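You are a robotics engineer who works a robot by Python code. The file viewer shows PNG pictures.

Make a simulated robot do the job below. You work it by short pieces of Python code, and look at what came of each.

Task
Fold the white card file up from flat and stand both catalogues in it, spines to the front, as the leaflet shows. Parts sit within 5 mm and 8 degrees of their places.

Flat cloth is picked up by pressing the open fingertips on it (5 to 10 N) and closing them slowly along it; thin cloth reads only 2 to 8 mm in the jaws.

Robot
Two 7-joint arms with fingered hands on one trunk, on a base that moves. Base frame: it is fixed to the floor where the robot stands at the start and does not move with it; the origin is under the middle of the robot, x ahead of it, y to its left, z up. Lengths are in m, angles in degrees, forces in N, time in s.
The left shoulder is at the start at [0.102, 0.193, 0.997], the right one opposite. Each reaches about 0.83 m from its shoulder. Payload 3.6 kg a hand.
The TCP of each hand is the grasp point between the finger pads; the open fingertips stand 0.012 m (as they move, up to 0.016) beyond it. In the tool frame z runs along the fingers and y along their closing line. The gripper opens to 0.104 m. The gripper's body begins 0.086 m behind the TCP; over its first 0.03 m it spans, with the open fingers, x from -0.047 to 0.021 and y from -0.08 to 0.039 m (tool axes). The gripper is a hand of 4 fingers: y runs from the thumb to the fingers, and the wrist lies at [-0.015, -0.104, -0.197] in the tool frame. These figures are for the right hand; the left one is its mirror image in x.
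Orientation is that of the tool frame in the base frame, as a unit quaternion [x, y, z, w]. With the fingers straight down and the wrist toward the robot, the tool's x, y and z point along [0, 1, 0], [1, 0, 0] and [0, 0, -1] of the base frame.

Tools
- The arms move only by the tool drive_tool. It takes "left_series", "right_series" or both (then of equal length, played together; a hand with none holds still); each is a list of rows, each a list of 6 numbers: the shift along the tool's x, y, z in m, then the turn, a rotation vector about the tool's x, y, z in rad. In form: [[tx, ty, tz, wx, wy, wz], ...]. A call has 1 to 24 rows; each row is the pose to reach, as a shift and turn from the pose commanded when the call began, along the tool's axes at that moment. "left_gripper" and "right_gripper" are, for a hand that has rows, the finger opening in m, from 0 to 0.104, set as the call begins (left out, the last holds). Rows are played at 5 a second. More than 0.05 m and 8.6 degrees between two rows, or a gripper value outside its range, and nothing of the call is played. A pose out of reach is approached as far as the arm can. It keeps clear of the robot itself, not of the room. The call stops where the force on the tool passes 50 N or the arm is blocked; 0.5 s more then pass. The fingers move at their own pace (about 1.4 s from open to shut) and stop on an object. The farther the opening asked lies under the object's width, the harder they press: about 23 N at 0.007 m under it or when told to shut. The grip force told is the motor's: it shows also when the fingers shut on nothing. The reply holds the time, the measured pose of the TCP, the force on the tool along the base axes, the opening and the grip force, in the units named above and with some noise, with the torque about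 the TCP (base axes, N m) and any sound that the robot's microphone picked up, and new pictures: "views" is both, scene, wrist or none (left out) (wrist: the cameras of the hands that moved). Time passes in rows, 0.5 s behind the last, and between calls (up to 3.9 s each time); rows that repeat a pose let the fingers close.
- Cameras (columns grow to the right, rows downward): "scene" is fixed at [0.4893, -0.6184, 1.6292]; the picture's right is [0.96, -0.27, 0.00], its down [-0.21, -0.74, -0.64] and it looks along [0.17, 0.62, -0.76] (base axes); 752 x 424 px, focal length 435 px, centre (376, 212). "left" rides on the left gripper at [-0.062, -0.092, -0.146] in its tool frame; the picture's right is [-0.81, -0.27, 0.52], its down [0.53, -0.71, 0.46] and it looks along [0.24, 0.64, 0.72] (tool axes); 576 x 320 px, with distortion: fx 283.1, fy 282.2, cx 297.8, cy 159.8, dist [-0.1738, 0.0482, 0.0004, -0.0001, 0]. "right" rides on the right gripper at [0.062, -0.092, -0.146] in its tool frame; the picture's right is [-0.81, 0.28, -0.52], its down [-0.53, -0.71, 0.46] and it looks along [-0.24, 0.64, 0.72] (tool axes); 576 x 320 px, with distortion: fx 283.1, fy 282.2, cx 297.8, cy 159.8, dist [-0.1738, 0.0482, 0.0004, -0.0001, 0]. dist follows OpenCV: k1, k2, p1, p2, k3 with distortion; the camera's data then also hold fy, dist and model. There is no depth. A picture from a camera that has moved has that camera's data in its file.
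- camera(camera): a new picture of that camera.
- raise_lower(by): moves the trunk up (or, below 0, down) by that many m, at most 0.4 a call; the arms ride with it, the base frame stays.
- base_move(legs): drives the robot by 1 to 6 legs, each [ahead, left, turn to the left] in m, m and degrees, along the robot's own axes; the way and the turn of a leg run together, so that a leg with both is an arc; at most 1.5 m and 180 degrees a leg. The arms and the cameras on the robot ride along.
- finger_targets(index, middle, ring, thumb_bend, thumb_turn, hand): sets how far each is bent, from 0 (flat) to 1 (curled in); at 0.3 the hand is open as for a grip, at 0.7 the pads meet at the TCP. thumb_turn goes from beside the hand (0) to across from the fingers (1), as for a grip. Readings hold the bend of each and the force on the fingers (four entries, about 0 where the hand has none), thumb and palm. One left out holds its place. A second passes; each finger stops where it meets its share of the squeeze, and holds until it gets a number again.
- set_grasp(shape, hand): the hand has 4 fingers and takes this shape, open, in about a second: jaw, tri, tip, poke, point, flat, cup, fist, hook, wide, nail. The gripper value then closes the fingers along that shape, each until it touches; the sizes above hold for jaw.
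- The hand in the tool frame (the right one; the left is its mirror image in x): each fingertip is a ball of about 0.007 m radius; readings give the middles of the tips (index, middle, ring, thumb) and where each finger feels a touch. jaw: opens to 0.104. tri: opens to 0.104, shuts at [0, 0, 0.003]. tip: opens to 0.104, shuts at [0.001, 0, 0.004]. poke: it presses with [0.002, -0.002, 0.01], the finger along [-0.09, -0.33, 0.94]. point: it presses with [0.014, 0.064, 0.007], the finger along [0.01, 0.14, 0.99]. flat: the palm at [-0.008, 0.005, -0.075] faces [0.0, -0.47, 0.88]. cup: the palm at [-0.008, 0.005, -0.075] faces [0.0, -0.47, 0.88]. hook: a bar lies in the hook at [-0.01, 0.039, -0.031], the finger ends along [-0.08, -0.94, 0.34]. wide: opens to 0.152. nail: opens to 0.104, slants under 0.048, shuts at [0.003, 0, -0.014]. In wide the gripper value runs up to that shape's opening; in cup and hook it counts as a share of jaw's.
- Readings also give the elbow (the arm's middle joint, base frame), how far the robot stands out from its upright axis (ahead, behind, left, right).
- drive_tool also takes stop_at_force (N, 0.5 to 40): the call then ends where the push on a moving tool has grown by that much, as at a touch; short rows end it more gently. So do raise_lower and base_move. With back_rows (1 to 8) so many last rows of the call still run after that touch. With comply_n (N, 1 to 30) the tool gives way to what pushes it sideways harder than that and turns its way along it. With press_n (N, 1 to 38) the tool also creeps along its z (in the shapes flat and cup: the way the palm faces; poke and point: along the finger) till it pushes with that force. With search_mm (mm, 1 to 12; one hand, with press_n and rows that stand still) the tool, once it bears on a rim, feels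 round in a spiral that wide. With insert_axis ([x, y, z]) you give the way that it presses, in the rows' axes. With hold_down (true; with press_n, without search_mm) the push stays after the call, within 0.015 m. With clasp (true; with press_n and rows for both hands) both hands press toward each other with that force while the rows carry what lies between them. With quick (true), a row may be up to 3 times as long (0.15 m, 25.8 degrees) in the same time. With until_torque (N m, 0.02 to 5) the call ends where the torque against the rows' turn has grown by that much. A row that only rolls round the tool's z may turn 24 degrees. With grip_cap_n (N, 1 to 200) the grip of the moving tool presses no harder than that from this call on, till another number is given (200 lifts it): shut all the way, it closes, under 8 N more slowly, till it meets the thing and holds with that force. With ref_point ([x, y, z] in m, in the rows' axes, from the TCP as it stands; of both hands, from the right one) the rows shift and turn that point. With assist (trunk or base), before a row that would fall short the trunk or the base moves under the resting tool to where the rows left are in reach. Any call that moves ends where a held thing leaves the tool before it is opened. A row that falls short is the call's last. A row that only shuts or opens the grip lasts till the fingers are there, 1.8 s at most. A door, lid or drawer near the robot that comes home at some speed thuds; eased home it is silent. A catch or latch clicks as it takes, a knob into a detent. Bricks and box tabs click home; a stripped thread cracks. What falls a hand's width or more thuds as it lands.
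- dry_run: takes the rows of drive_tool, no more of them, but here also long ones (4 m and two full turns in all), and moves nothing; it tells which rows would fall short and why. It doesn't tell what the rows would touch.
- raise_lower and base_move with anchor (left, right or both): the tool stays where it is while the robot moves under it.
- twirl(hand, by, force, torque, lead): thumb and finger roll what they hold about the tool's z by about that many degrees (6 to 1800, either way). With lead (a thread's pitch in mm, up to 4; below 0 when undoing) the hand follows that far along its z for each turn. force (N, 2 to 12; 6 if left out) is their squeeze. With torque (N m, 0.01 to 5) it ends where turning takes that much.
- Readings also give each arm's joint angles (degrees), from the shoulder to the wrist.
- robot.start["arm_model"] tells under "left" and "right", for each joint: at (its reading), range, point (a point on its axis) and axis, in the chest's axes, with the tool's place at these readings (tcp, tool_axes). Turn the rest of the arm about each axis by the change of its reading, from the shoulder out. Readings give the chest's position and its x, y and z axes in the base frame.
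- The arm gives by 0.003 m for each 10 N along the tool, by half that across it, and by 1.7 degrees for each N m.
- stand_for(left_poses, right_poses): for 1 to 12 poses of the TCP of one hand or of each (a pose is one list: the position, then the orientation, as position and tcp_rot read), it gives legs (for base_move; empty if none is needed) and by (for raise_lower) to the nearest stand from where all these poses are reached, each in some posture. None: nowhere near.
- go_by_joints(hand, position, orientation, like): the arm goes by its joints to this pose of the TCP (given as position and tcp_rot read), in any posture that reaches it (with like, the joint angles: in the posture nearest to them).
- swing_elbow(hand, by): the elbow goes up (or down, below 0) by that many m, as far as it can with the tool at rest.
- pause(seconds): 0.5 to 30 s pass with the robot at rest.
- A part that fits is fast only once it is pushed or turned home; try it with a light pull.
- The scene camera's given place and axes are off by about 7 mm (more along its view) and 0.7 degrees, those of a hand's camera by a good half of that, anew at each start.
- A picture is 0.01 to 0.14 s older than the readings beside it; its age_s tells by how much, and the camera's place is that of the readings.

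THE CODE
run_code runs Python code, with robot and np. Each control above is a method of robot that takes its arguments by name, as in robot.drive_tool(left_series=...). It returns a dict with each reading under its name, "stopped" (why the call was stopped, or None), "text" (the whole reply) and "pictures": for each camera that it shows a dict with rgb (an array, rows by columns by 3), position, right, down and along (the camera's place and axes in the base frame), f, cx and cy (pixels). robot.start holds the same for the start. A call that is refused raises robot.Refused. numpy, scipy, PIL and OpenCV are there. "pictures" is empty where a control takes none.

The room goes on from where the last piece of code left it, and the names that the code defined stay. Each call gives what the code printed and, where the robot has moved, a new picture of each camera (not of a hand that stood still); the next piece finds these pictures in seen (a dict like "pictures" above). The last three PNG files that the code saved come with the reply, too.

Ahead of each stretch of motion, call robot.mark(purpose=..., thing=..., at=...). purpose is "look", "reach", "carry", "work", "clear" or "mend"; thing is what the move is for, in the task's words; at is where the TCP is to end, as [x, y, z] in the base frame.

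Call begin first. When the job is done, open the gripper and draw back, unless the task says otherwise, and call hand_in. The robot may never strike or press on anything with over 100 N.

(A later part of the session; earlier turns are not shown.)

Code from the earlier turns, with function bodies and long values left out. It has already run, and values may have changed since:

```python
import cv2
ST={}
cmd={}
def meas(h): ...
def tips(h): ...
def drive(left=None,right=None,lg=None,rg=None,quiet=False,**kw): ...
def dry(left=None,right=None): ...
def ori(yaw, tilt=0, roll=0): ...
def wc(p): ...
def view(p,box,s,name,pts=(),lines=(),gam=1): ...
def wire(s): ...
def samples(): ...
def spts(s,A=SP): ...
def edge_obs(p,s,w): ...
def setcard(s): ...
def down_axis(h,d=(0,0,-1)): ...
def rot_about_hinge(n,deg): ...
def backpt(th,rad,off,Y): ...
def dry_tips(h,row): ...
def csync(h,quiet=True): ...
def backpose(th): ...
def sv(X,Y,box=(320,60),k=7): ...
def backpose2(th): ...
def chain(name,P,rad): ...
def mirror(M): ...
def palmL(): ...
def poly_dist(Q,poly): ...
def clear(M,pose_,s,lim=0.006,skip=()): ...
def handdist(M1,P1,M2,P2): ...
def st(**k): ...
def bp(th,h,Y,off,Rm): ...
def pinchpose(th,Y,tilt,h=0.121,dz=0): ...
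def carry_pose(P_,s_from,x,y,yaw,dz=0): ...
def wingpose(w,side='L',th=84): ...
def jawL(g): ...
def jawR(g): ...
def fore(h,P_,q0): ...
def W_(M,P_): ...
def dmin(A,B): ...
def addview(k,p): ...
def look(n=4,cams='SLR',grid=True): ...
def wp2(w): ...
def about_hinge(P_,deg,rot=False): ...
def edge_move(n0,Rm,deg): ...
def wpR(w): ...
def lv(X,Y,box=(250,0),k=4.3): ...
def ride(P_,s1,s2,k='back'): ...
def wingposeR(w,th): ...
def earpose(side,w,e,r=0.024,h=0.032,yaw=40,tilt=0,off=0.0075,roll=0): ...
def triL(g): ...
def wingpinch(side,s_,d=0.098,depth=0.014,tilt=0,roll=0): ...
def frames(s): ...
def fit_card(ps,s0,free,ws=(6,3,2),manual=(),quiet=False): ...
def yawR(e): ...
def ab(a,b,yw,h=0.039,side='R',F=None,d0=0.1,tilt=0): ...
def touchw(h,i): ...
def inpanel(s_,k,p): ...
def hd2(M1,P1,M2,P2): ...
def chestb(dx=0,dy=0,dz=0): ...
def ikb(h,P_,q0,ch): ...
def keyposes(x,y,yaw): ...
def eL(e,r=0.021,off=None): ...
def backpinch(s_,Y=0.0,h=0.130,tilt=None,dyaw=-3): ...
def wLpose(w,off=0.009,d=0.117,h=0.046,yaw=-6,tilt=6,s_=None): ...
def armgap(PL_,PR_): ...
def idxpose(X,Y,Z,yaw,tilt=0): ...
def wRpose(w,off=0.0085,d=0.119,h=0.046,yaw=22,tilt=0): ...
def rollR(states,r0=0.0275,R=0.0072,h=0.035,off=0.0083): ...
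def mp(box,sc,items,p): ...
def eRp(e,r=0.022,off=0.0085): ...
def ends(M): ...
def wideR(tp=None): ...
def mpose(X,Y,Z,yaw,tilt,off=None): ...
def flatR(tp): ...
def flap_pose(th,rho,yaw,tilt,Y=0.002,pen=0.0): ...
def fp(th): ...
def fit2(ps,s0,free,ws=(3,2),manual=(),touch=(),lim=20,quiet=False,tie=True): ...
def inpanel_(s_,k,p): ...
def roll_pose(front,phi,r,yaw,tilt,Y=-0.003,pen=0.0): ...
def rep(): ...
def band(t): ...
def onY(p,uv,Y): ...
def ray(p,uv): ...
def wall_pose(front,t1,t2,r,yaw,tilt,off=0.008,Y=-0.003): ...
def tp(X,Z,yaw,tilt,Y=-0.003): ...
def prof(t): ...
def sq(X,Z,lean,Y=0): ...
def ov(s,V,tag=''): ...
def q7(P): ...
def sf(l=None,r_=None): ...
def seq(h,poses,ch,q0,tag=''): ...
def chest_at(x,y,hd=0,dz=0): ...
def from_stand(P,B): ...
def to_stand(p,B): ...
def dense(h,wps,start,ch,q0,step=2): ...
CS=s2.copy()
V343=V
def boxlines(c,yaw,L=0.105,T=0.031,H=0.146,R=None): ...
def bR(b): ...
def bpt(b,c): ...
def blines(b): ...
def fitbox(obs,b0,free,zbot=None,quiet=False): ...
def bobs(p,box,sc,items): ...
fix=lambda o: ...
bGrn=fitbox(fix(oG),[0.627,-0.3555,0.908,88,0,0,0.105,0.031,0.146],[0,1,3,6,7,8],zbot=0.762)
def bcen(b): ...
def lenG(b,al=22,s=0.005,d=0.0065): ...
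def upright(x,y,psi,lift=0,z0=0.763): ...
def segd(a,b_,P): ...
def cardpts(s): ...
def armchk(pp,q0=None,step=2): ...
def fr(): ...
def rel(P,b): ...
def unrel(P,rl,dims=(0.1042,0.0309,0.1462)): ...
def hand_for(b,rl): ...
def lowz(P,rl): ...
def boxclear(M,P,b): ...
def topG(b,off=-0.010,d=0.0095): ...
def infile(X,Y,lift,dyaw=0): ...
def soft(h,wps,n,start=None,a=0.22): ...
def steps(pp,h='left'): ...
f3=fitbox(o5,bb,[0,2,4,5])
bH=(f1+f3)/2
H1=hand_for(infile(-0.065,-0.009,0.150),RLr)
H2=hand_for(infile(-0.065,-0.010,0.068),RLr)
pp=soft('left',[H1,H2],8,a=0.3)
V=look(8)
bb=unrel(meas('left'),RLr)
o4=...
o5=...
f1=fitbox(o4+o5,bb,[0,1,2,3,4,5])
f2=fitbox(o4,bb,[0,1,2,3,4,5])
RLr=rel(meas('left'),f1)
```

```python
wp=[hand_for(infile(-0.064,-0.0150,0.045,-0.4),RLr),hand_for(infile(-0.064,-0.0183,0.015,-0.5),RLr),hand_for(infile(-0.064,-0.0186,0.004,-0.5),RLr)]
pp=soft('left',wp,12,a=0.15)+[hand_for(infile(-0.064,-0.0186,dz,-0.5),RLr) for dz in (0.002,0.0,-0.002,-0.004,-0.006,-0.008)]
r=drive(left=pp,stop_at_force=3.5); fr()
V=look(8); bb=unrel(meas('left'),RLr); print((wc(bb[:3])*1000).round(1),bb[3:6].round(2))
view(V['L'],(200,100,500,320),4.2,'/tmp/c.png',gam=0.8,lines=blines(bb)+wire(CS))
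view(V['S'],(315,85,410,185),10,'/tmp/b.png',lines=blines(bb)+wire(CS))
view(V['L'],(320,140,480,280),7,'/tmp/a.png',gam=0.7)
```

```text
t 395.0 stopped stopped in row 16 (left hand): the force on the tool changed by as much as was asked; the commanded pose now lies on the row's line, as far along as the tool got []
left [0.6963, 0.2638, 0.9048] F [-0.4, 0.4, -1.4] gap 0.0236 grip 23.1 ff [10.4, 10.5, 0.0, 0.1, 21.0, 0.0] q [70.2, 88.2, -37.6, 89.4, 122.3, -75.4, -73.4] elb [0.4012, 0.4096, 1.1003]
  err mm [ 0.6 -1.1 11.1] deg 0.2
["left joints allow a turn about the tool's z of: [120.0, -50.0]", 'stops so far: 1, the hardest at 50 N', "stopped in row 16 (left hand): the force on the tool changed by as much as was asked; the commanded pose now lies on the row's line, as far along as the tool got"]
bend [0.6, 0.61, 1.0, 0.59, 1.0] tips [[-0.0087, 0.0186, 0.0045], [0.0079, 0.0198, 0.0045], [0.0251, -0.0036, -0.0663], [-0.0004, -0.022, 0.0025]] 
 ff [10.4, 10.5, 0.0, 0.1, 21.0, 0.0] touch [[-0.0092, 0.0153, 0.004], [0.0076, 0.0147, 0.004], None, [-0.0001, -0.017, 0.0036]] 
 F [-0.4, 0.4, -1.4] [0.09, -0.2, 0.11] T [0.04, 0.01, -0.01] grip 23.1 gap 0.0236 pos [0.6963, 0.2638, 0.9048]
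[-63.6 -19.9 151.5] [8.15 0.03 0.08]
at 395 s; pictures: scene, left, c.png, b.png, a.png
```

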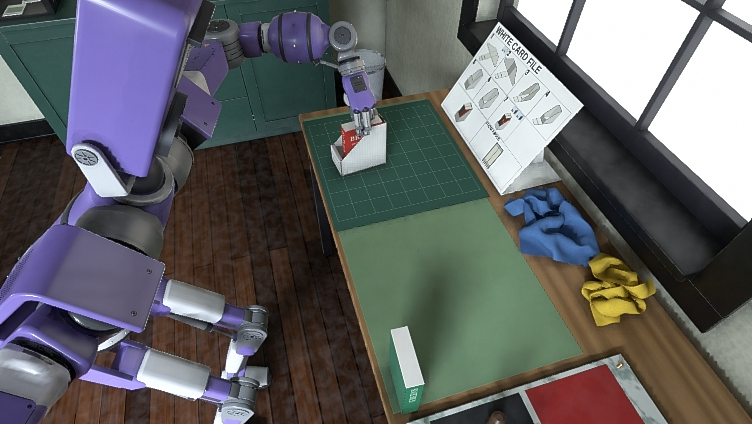

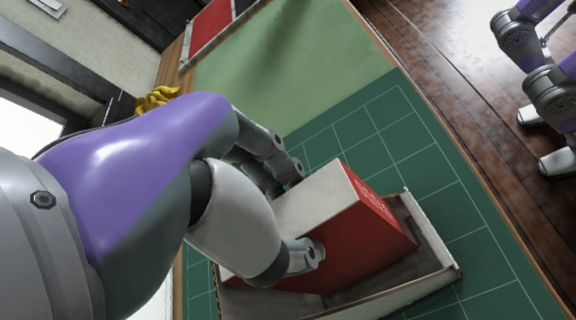

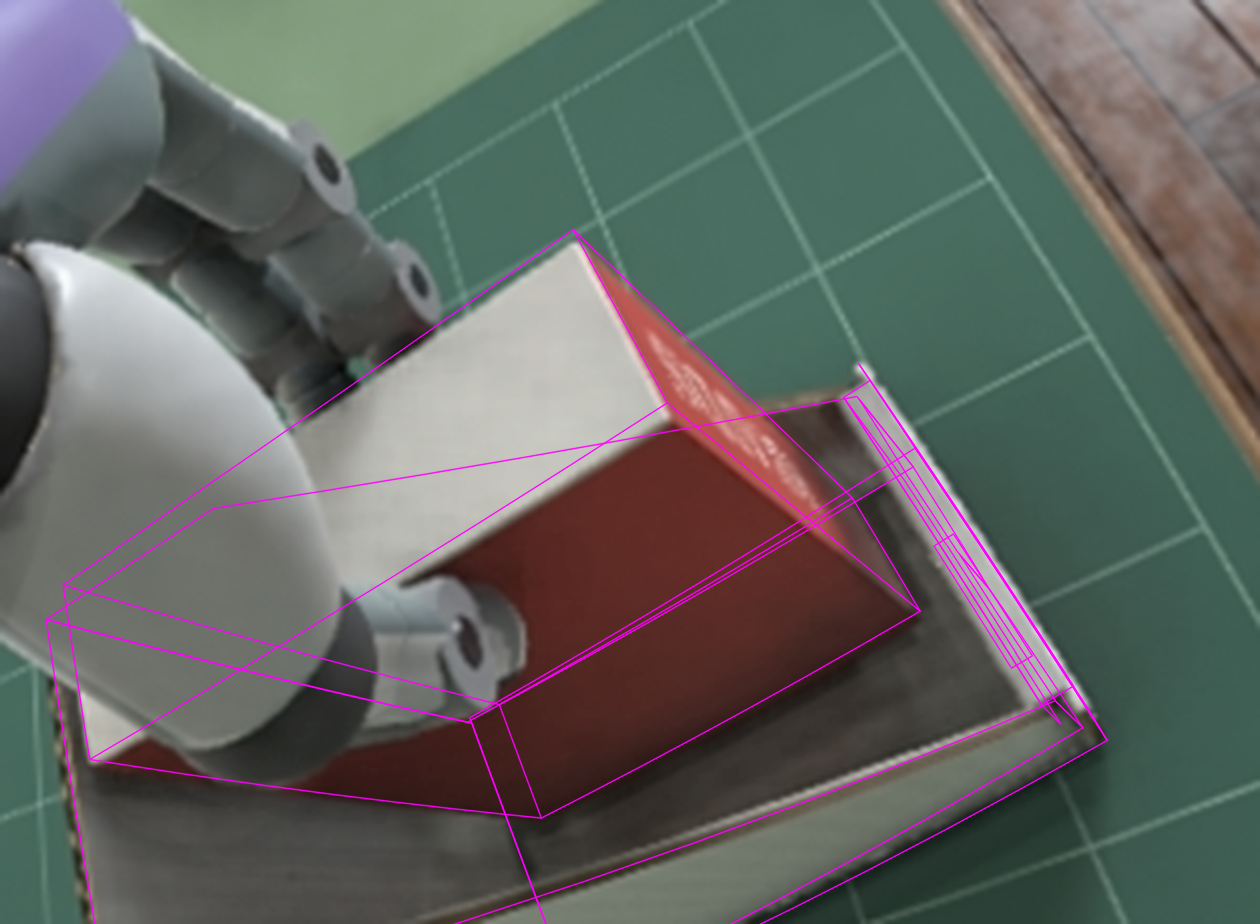

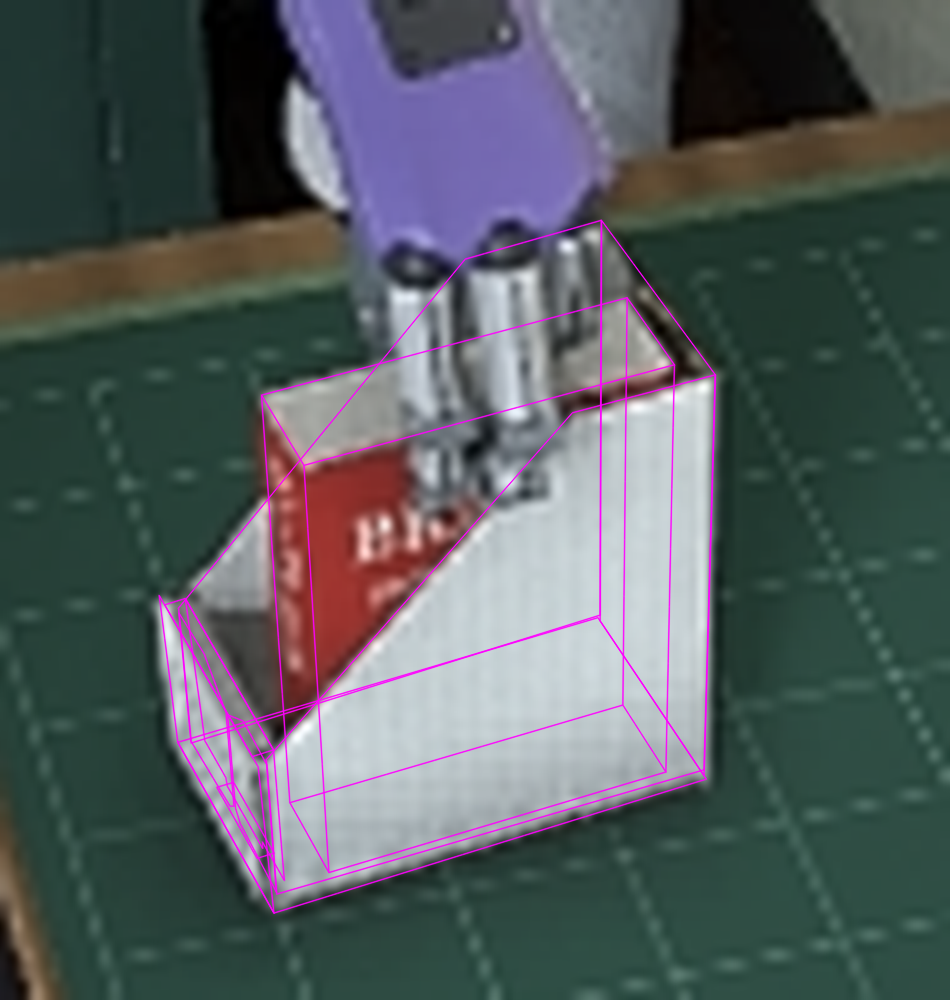

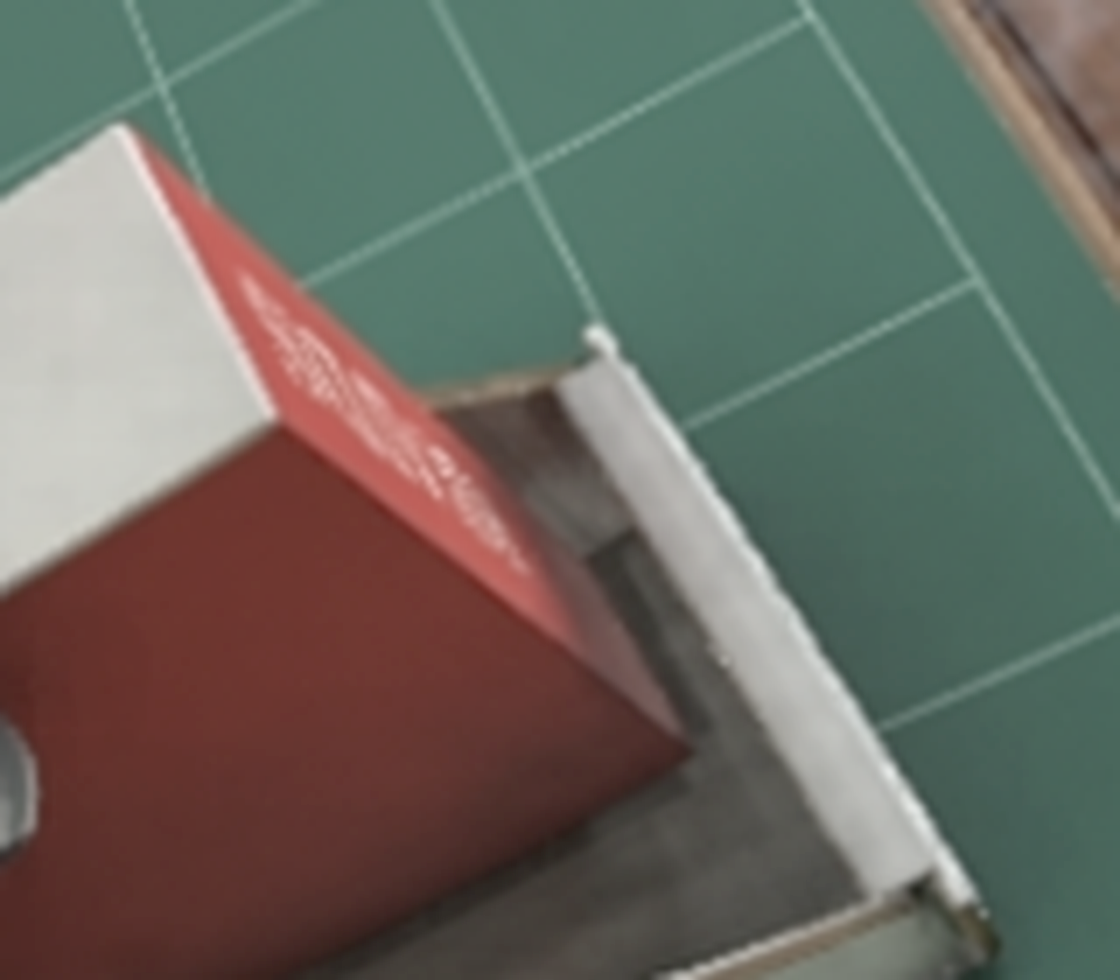

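```python
o4=bobs(V['L'],(200,100),4.2,[((-1,-1,0),(579,243)),((-1,1,0),(671,417)),((1,1,0),(94,766)),((-1,1,1),(921,616)),((1,1,1),(540,820))])
o5=bobs(V['S'],(315,85),10,[((-1,1,0),(261,398)),((-1,-1,0),(303,463)),((1,-1,0),(678,368)),((1,1,0),(630,300))])
f1=fitbox(o4+o5,bb,[0,1,2,3,4,5])
print([(wc(bpt(f1,c))*1000).round(1).tolist() for c in ((-1,-1,1),(1,-1,1),(-1,1,1),(1,1,1),(-1,-1,0),(1,-1,0))])
print([(wc(t)*1000).round(1).tolist() for t in tips('left')])
csync('left',quiet=False)
```

```text
box [0.7061 0.2675 0.9145] [ 7.76 -0.   -0.12] [104.2  30.9 146.2] res [-0.2 -0.2  0.1  0.2  0.  -0.1 -0.3  0.2  0.3 -0.1  0.1 -0.2  0.1  0.3
 -0.3 -0.1 -0.2 -0. ]
[[-115.3, -33.7, 3.9], [-11.1, -35.6, 3.9], [-114.8, -2.8, 3.8], [-10.6, -4.7, 3.8], [-115.3, -33.4, 150.1], [-11.1, -35.3, 150.1]]
[[-82.1, -39.4, 135.2], [-65.6, -41.0, 136.0], [-51.3, -18.7, 207.8], [-72.9, 1.0, 138.0]]
left cmd-meas mm [-0.5  1.3 -1. ] deg [-0.06 -0.04  0.15]
at 395 s; pictures: scene
```

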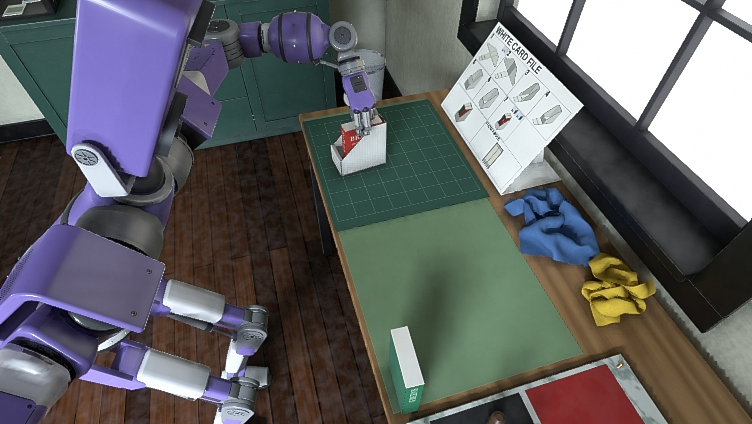

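```python
bRedIn=f1.copy(); bRedIn[2]=0.913
p0,R0=cmd['left']
robot.mark(purpose='clear',thing='red catalogue',at=(p0+[0,0,0.05]).round(4).tolist())
pp=[(p0,R0)]*3+soft('left',[(p0+[0,0,0.05],R0)],5,a=0.3)
r=drive(left=pp,lg=0.062); fr()
V=look(10)
view(V['L'],(200,140,500,320),4.2,'/tmp/c.png',gam=0.8,lines=blines(bRedIn)+wire(CS))
view(V['S'],(315,85,410,185),10,'/tmp/b.png',lines=blines(bRedIn)+wire(CS))
view(V['L'],(250,170,470,320),5.5,'/tmp/a.png',gam=0.7)
```

```text
t 398.3 stopped None []
left [0.6952, 0.2654, 0.9539] F [-0.2, -0.6, -0.5] gap 0.0624 grip 0.1 ff [0.0, 0.0, 0.0, 0.0, 0.1, 0.1] q [75.1, 87.2, -32.6, 88.6, 120.4, -83.8, -68.2] elb [0.4088, 0.4106, 1.1016]
  err mm [-0.6  0.3  0.1] deg 0.2
["left joints allow a turn about the tool's z of: [40.0, -60.0]", 'stops so far: 1, the hardest at 50 N']
bend [0.46, 0.46, 0.95, 0.46, 0.99] tips [[-0.0091, 0.038, 0.0045], [0.0085, 0.0377, 0.0034], [0.0243, -0.0077, -0.0546], [-0.0003, -0.0394, 0.0026]] 
 ff [0.0, 0.0, 0.0, 0.0, 0.1, 0.1] touch [[-0.0092, 0.0153, 0.004], [0.0076, 0.0147, 0.004], None, [-0.0001, -0.017, 0.0036]] 
 F [-0.2, -0.6, -0.5] [0.09, -0.2, 0.11] T [0.02, 0.02, 0.0] grip 0.1 gap 0.0624 pos [0.6952, 0.2654, 0.9539]
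at 398 s; pictures: scene, left, c.png, b.png, a.png
```

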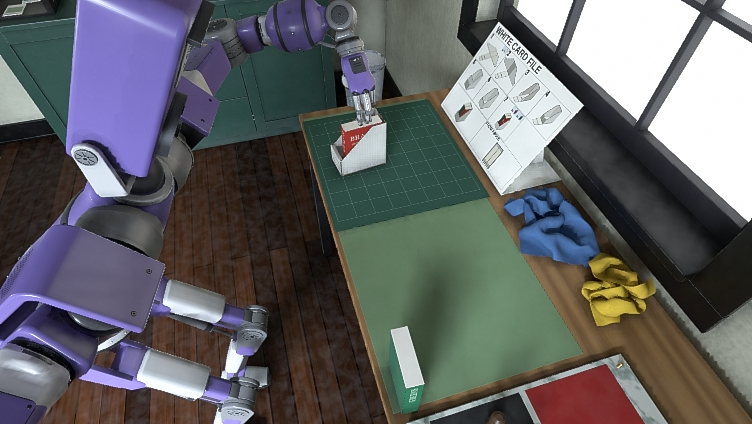

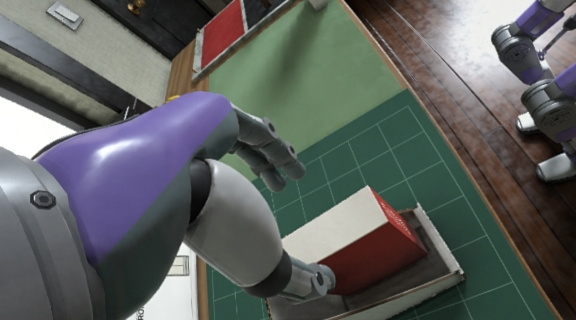

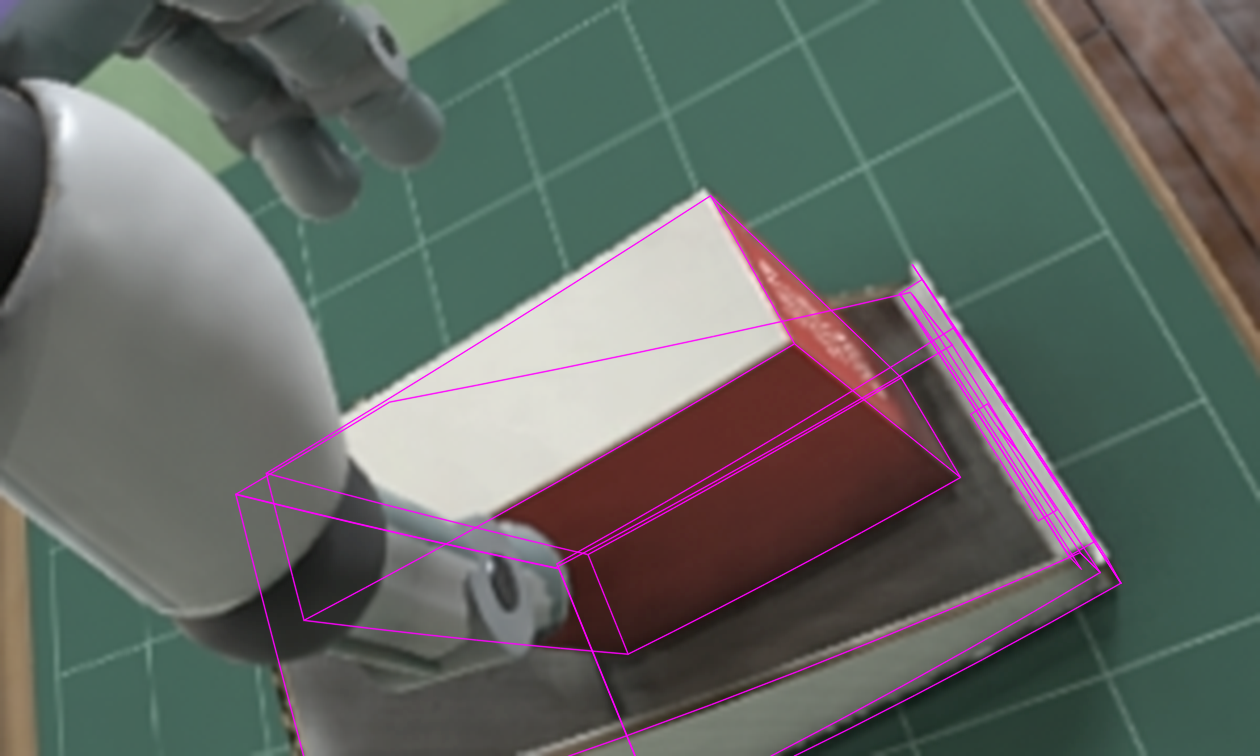

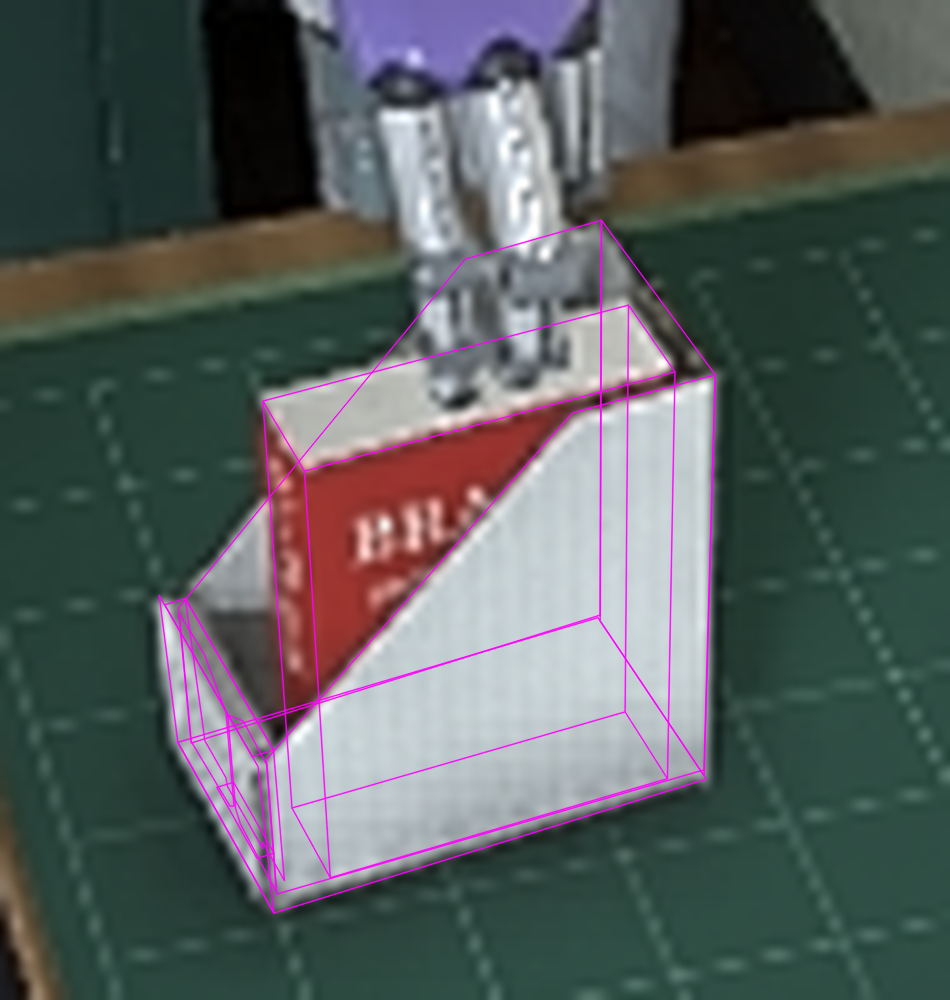

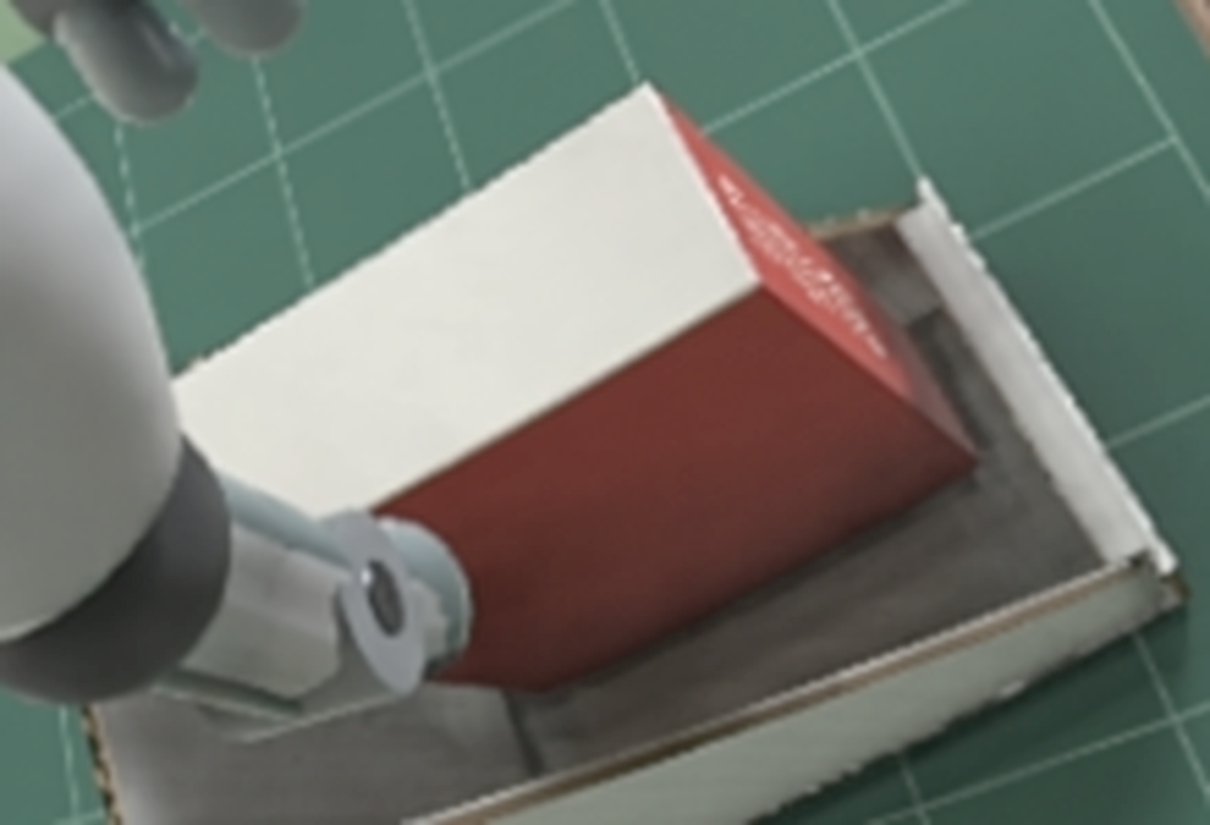

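```python
V398=V
man=mp((250,170),5.5,[('front',(-0.0566,-0.0384),(922,181)),('front',(-0.0566,0.0384),(1170,566)),('wL',(0.0539,0.1317),(1143,557)),('wR',(0.0539,-0.1317),(912,209)),('floor',(-0.1344,0.0384),(1188,598))],V['L'])
man+=mp((315,85),10,[('back',(0.1448,-0.0368),(712,376)),('wR',(0.1448,-0.041),(572,413)),('wR',(0.0539,-0.1317),(270,752)),('wR',(0.0023,-0.1317),(276,900)),('front',(-0.0566,0.0384),(158,598)),('wR',(0.0023,0),(704,775))],V['S'])
s3=fit2([],CS,['x','y','yaw','wL','wR'],manual=man,tie=False)
def edge_Y(p,box,sc,uv,plane):
    # intersect the ray with the wing's slant plane (Z - X = const) and give card coordinates
    o=np.array(p['position']); d=np.ravel(ray(p,(box[0]+uv[0]/sc,box[1]+uv[1]/sc)))[-3:]
    oc=wc(o); dc=wc(o+d)-oc; n=np.array([-1,0,1.]); t=(plane-n@oc)/(n@dc); return ((oc+t*dc)*1000).round(1)
pl=0.0011+0.1448+0.041
print('left wing top edge, middle',[edge_Y(V['L'],(250,170),5.5,uv,pl) for uv in ((1100,577),(800,686),(430,821))])
print('right wing top edge',[edge_Y(V['L'],(250,170),5.5,uv,pl) for uv in ((895,213),(825,232))])
o4=bobs(V['L'],(250,170),5.5,[((-1,-1,0),(648,82)),((-1,1,0),(763,281)),((-1,1,1),(980,459)),((1,1,1),(540,692))])
o5=bobs(V['S'],(315,85),10,[((-1,1,0),(260,398)),((-1,-1,0),(303,467)),((1,-1,0),(678,368)),((1,1,0),(630,301))])
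bRedIn=fitbox(o4+o5,bRedIn,[0,1,2,3])
print([(wc(bpt(bRedIn,c))*1000).round(1).tolist() for c in ((-1,-1,1),(1,-1,1),(-1,1,1),(1,1,1))])
from scipy.ndimage import gaussian_filter
def shiftS(A,B,box):
    a=A['rgb'][box[1]:box[3],box[0]:box[2]].astype(np.float32).mean(2); b_=B['rgb'][box[1]:box[3],box[0]:box[2]].astype(np.float32).mean(2)
    Wm=np.eye(2,3,dtype=np.float32); cv2.findTransformECC(a,b_,Wm,cv2.MOTION_TRANSLATION,(3,100,1e-6),None,3); return Wm[:,2].round(2)
print('S shift rear corner',shiftS(V343['S'],V['S'],(370,148,396,172)),'front',shiftS(V343['S'],V['S'],(326,158,356,182)),'mat',shiftS(V343['S'],V['S'],(400,150,470,200)))
view(V['L'],(250,170,470,320),5.5,'/tmp/a.png',gam=0.7,lines=wire(s3)+blines(bRedIn))
```

```text
fit {'x': 0.7657, 'y': 0.2947, 'yaw': 8.4, 'wL': 91.1, 'wR': 90.6} [] med 0.33
left wing top edge, middle [array([-125.4,   34.6,   61.5]), array([-84.7,  33.3, 102.2]), array([-44.2,  34. , 142.7])]
right wing top edge [array([-129. ,  -35.4,   57.9]), array([-117.6,  -35. ,   69.3])]
box [0.7061 0.2673 0.9148] [ 7.74 -0.   -0.12] [104.2  30.9 146.2] res [ 0.3  0.6 -0.6 -0.2  0.  -0.2  0.6 -0.4  0.2 -0.3  0.1 -0.2 -0.3 -0.2
 -0.1 -0.1]
[[-115.3, -33.8, 4.1], [-11.1, -35.8, 4.1], [-114.7, -2.9, 4.0], [-10.6, -4.9, 4.0]]
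S shift rear corner [0.51 0.45] front [0.31 0.14] mat [0.01 0.01]
at 398 s; pictures: a.png
```

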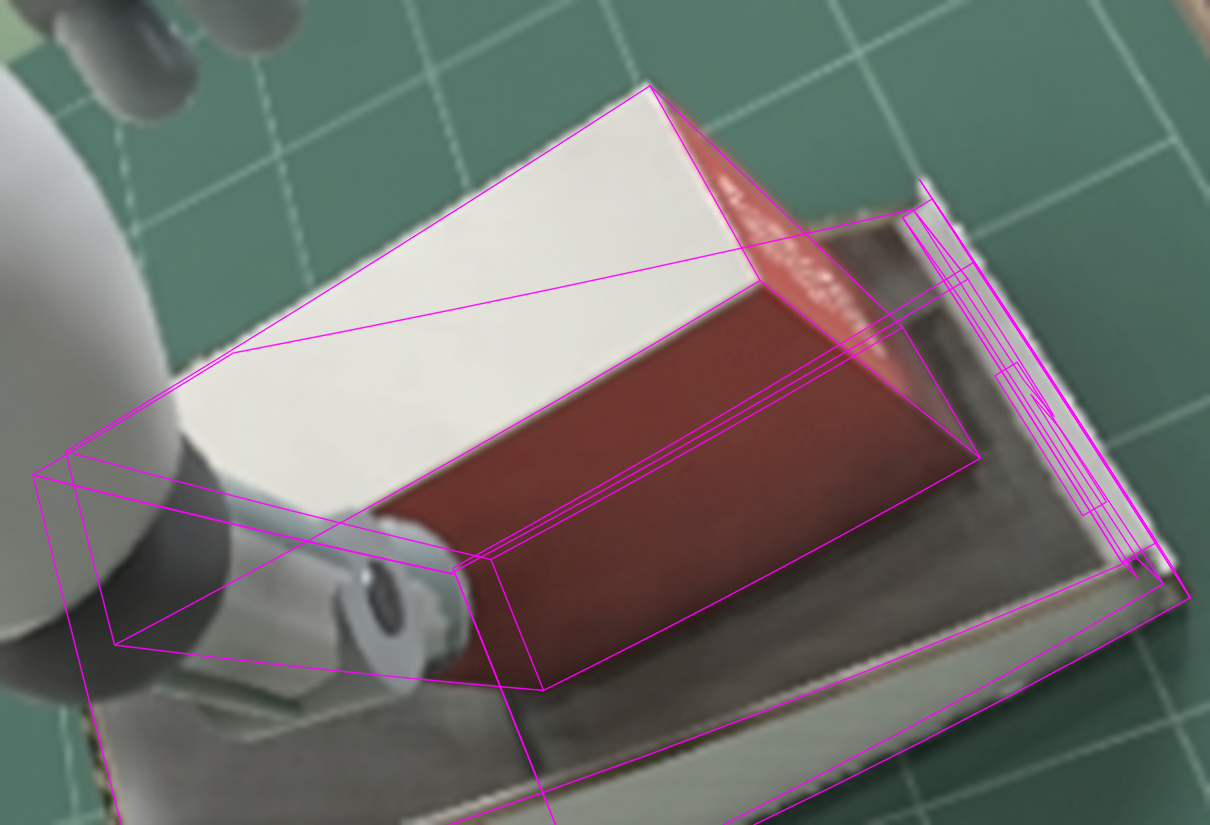

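```python
bGrn[6:]=[0.1042,0.0309,0.1462]; bGrn[2]=0.9085
GG=topG(bGrn,0.0,0.005); HG=(GG[0]+[0,0,0.04],GG[1]); print(GG[0],bGrn[3])
wp=[(np.array([0.70,0.10,0.957]),ori(-60)),(np.array([0.682,-0.10,0.957]),ori(-32)),(np.array([0.643,-0.28,0.953]),ori(-9)),HG]
pp=soft('left',wp,19,a=0.2); print(steps(pp)); armchk(pp,step=3); dry(left=pp+[GG])
```

```text
[ 0.62692907 -0.35582157  0.9035    ] 87.22138564484625
(np.float64(0.0425), np.float64(5.9))
0 [0.696 0.26  0.954] [ 75.  87. -33.  90. 120. -83. -66.] 0.0 elb [0.41 0.41 1.1 ] wr [0.69 0.36 1.15] file-forearm 0.247 reach 0.467
3 [0.7   0.179 0.956] [ 78.  83. -33. 103. 110. -74. -40.] 0.0 elb [0.42 0.4  1.09] wr [0.67 0.28 1.15] file-forearm 0.249 reach 0.419
6 [0.699 0.055 0.957] [ 89.  68. -42. 118.  85. -74.   4.] 0.0 elb [0.48 0.36 1.05] wr [0.65 0.15 1.15] file-forearm 0.253 reach 0.362
9 [ 0.686 -0.069  0.957] [107.  49. -63. 122.  63. -83.  46.] 0.0 elb [0.56 0.27 1.06] wr [0.61 0.01 1.15] file-forearm 0.227 reach 0.342
12 [ 0.664 -0.191  0.956] [118.  23. -77. 112.  54. -95.  77.] 0.0 elb [0.6  0.14 1.09] wr [ 0.57 -0.14  1.15] file-forearm 0.25 reach 0.384
15 [ 0.637 -0.309  0.951] [ 123.   -2.  -84.   89.   54. -100.   93.] 0.0 elb [0.58 0.   1.12] wr [ 0.53 -0.28  1.15] file-forearm 0.358 reach 0.47
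18 [ 0.627 -0.356  0.944] [ 123.  -13.  -85.   75.   53. -100.   95.] 0.0 elb [ 0.56 -0.05  1.12] wr [ 0.52 -0.34  1.14] file-forearm 0.406 reach 0.511
every row is in reach
left fingertips at the last pose, as now bent (base frame): [[0.664, -0.367, 0.899], [0.665, -0.35, 0.899], [0.621, -0.331, 0.958], [0.588, -0.354, 0.9]]
at 398 s; pictures: scene
```

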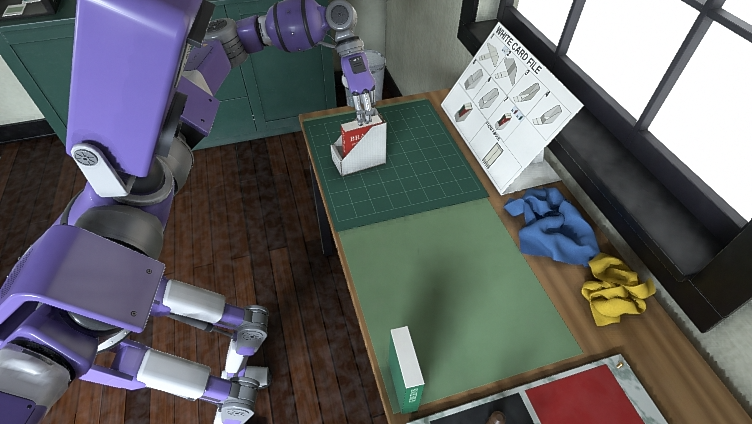

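```python
robot.mark(purpose='reach',thing='green catalogue',at=GG[0].round(4).tolist())
r=drive(left=pp); fr()
V=look(8)
view(V['L'],(200,100,480,320),4.5,'/tmp/c.png',gam=0.9,lines=blines(bGrn))
view(V['S'],(365,300,455,424),8,'/tmp/b.png',lines=blines(bGrn),pts=list(tips('left')))
```

```text
t 402.5 stopped None []
left [0.6265, -0.3566, 0.9427] F [-0.5, -0.1, 0.6] gap 0.0626 grip 0.0 ff [0.0, 0.0, 0.0, 0.0, 0.0, 0.0] q [126.6, -12.6, -89.2, 76.0, 57.7, -96.6, 97.2] elb [0.5569, -0.05, 1.1353]
  err mm [-0.4 -0.8 -0.8] deg 0.3
["left joints allow a turn about the tool's z of: [140.0, -20.0]", 'stops so far: 1, the hardest at 50 N']
bend [0.46, 0.46, 0.95, 0.46, 0.99] tips [[-0.0091, 0.038, 0.0045], [0.0085, 0.0377, 0.0034], [0.0243, -0.0077, -0.0546], [-0.0003, -0.0394, 0.0026]] 
 ff [0.0, 0.0, 0.0, 0.0, 0.0, 0.0] touch [[-0.0092, 0.0153, 0.004], [0.0076, 0.0147, 0.004], None, [-0.0001, -0.017, 0.0036]] 
 F [-0.5, -0.1, 0.6] [0.09, -0.2, 0.11] T [-0.01, 0.0, 0.01] grip 0.0 gap 0.0626 pos [0.6265, -0.3566, 0.9427]
at 402 s; pictures: scene, left, c.png, b.png
```

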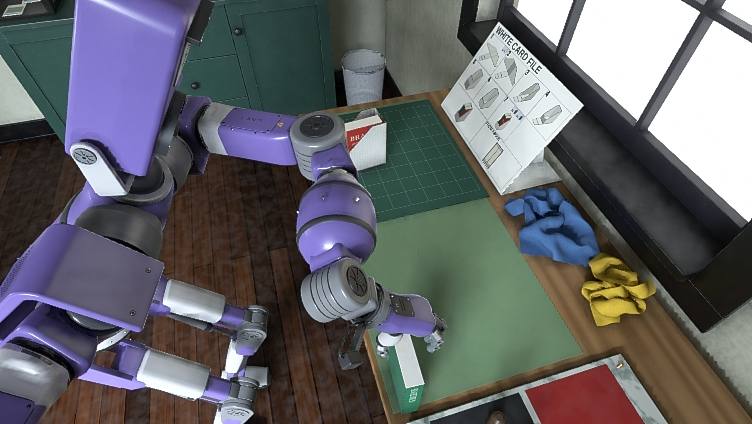

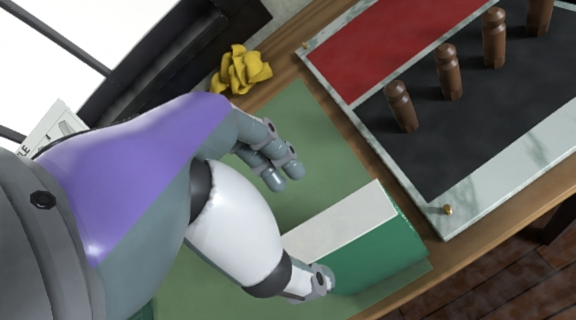

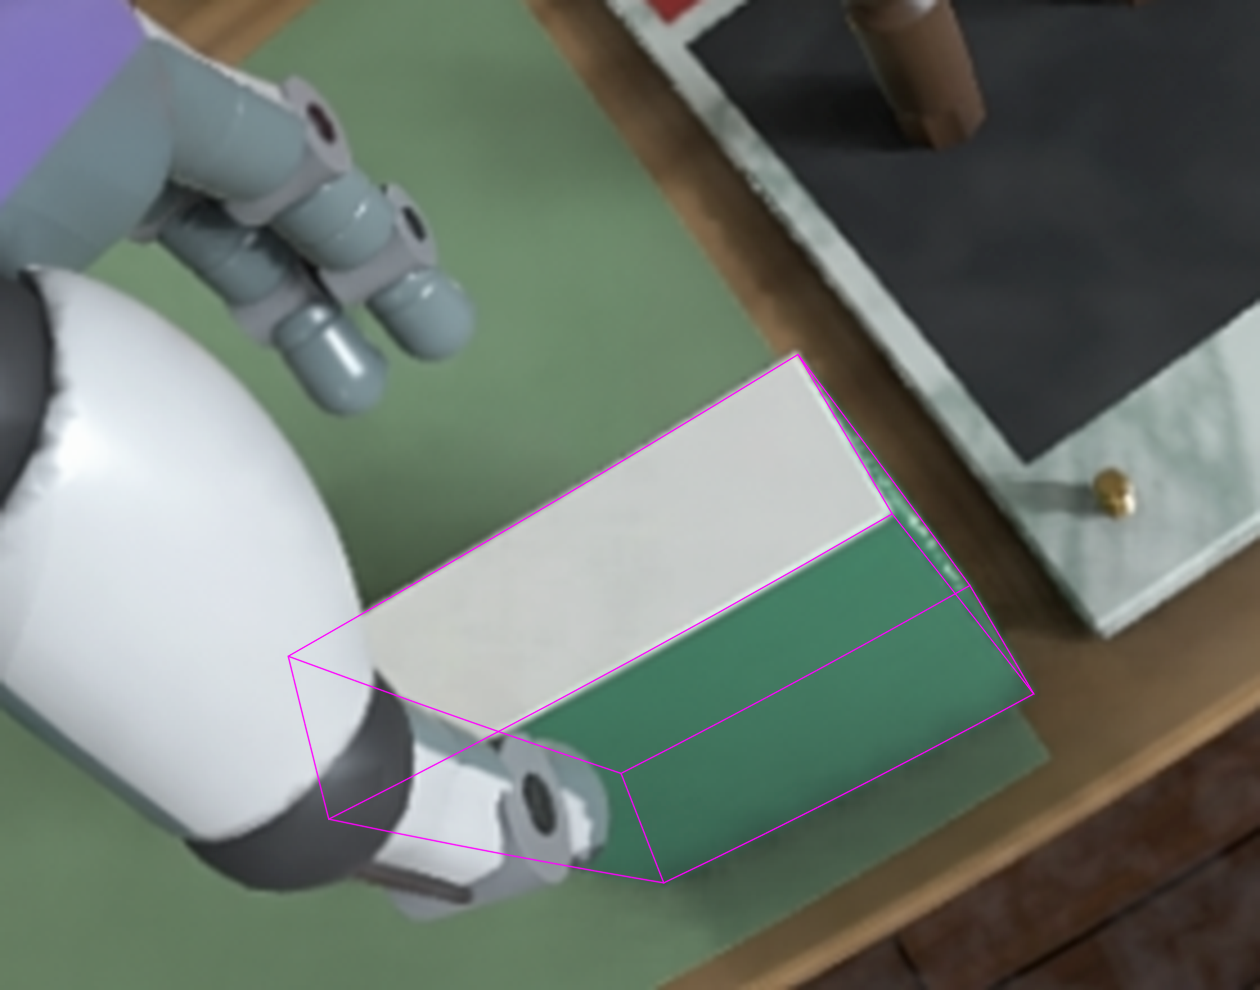

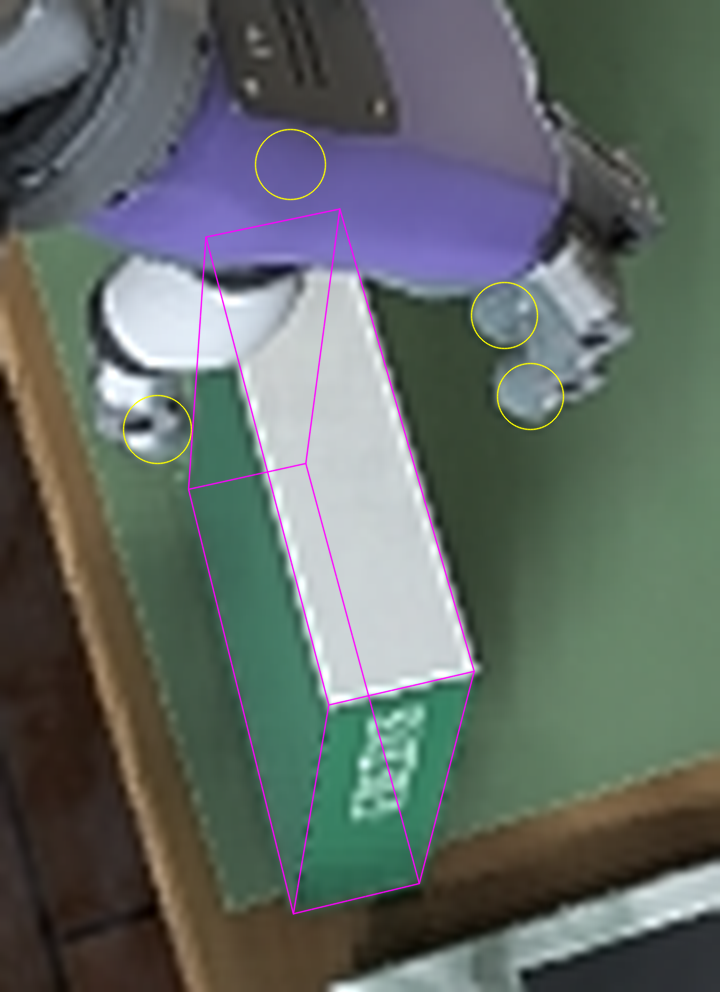

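```python
GG=topG(bGrn,0.0,0.0055); GG=(GG[0]+[0.0005,0,0],GG[1])
pp=soft('left',[GG],6,a=0.3)
r=drive(left=pp,stop_at_force=2.0)
print(ST['left_position'])
if r['stopped'] is None and 0.8995<ST['left_position'][2]<0.9050:
    r=drive(left=[cmd['left']]*3,lg=0.012); fr()
V=look(6)
view(V['L'],(200,100,480,320),4.5,'/tmp/c.png',gam=0.9,lines=blines(bGrn))
view(V['S'],(365,300,455,424),8,'/tmp/b.png',lines=blines(bGrn),pts=list(tips('left')))
```

```text
t 404.6 stopped None []
left [0.6275, -0.3569, 0.9022] F [0.3, 0.3, -0.1] gap 0.0626 grip 0.0 ff [0.0, 0.0, 0.1, 0.1, 0.0, 0.0] q [123.1, -12.6, -93.2, 76.1, 55.4, -93.3, 99.6] elb [0.5571, -0.0478, 1.114]
  err mm [ 0.1 -1.1 -0.8] deg 0.3
["left joints allow a turn about the tool's z of: [140.0, -20.0]", 'stops so far: 1, the hardest at 50 N']
[0.6275, -0.3569, 0.9022]
t 406.4 stopped None []
left [0.6277, -0.3572, 0.9022] F [0.5, -0.4, 0.2] gap 0.0212 grip 22.9 ff [11.8, 11.7, 0.0, 0.1, 22.8, 0.0] q [123.2, -12.6, -93.2, 76.2, 55.3, -93.3, 99.6] elb [0.5571, -0.0478, 1.114]
  err mm [ 0.3 -1.4 -0.8] deg 0.3
["left joints allow a turn about the tool's z of: [140.0, -20.0]", 'stops so far: 1, the hardest at 50 N']
bend [0.61, 0.62, 1.0, 0.59, 1.0] tips [[-0.0082, 0.0171, 0.0041], [0.0084, 0.018, 0.0047], [0.0245, -0.0051, -0.0638], [-0.0008, -0.0233, 0.0025]] 
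 ff [11.8, 11.7, 0.0, 0.1, 22.8, 0.0] touch [[-0.0083, 0.014, 0.0043], [0.0094, 0.0146, 0.0041], None, [-0.0001, -0.0181, 0.0034]] 
 F [0.5, -0.4, 0.2] [0.35, -0.41, 0.29] T [-0.03, -0.05, -0.01] grip 22.9 gap 0.0212 pos [0.6277, -0.3572, 0.9022]
at 406 s; pictures: scene, left, c.png, b.png
```

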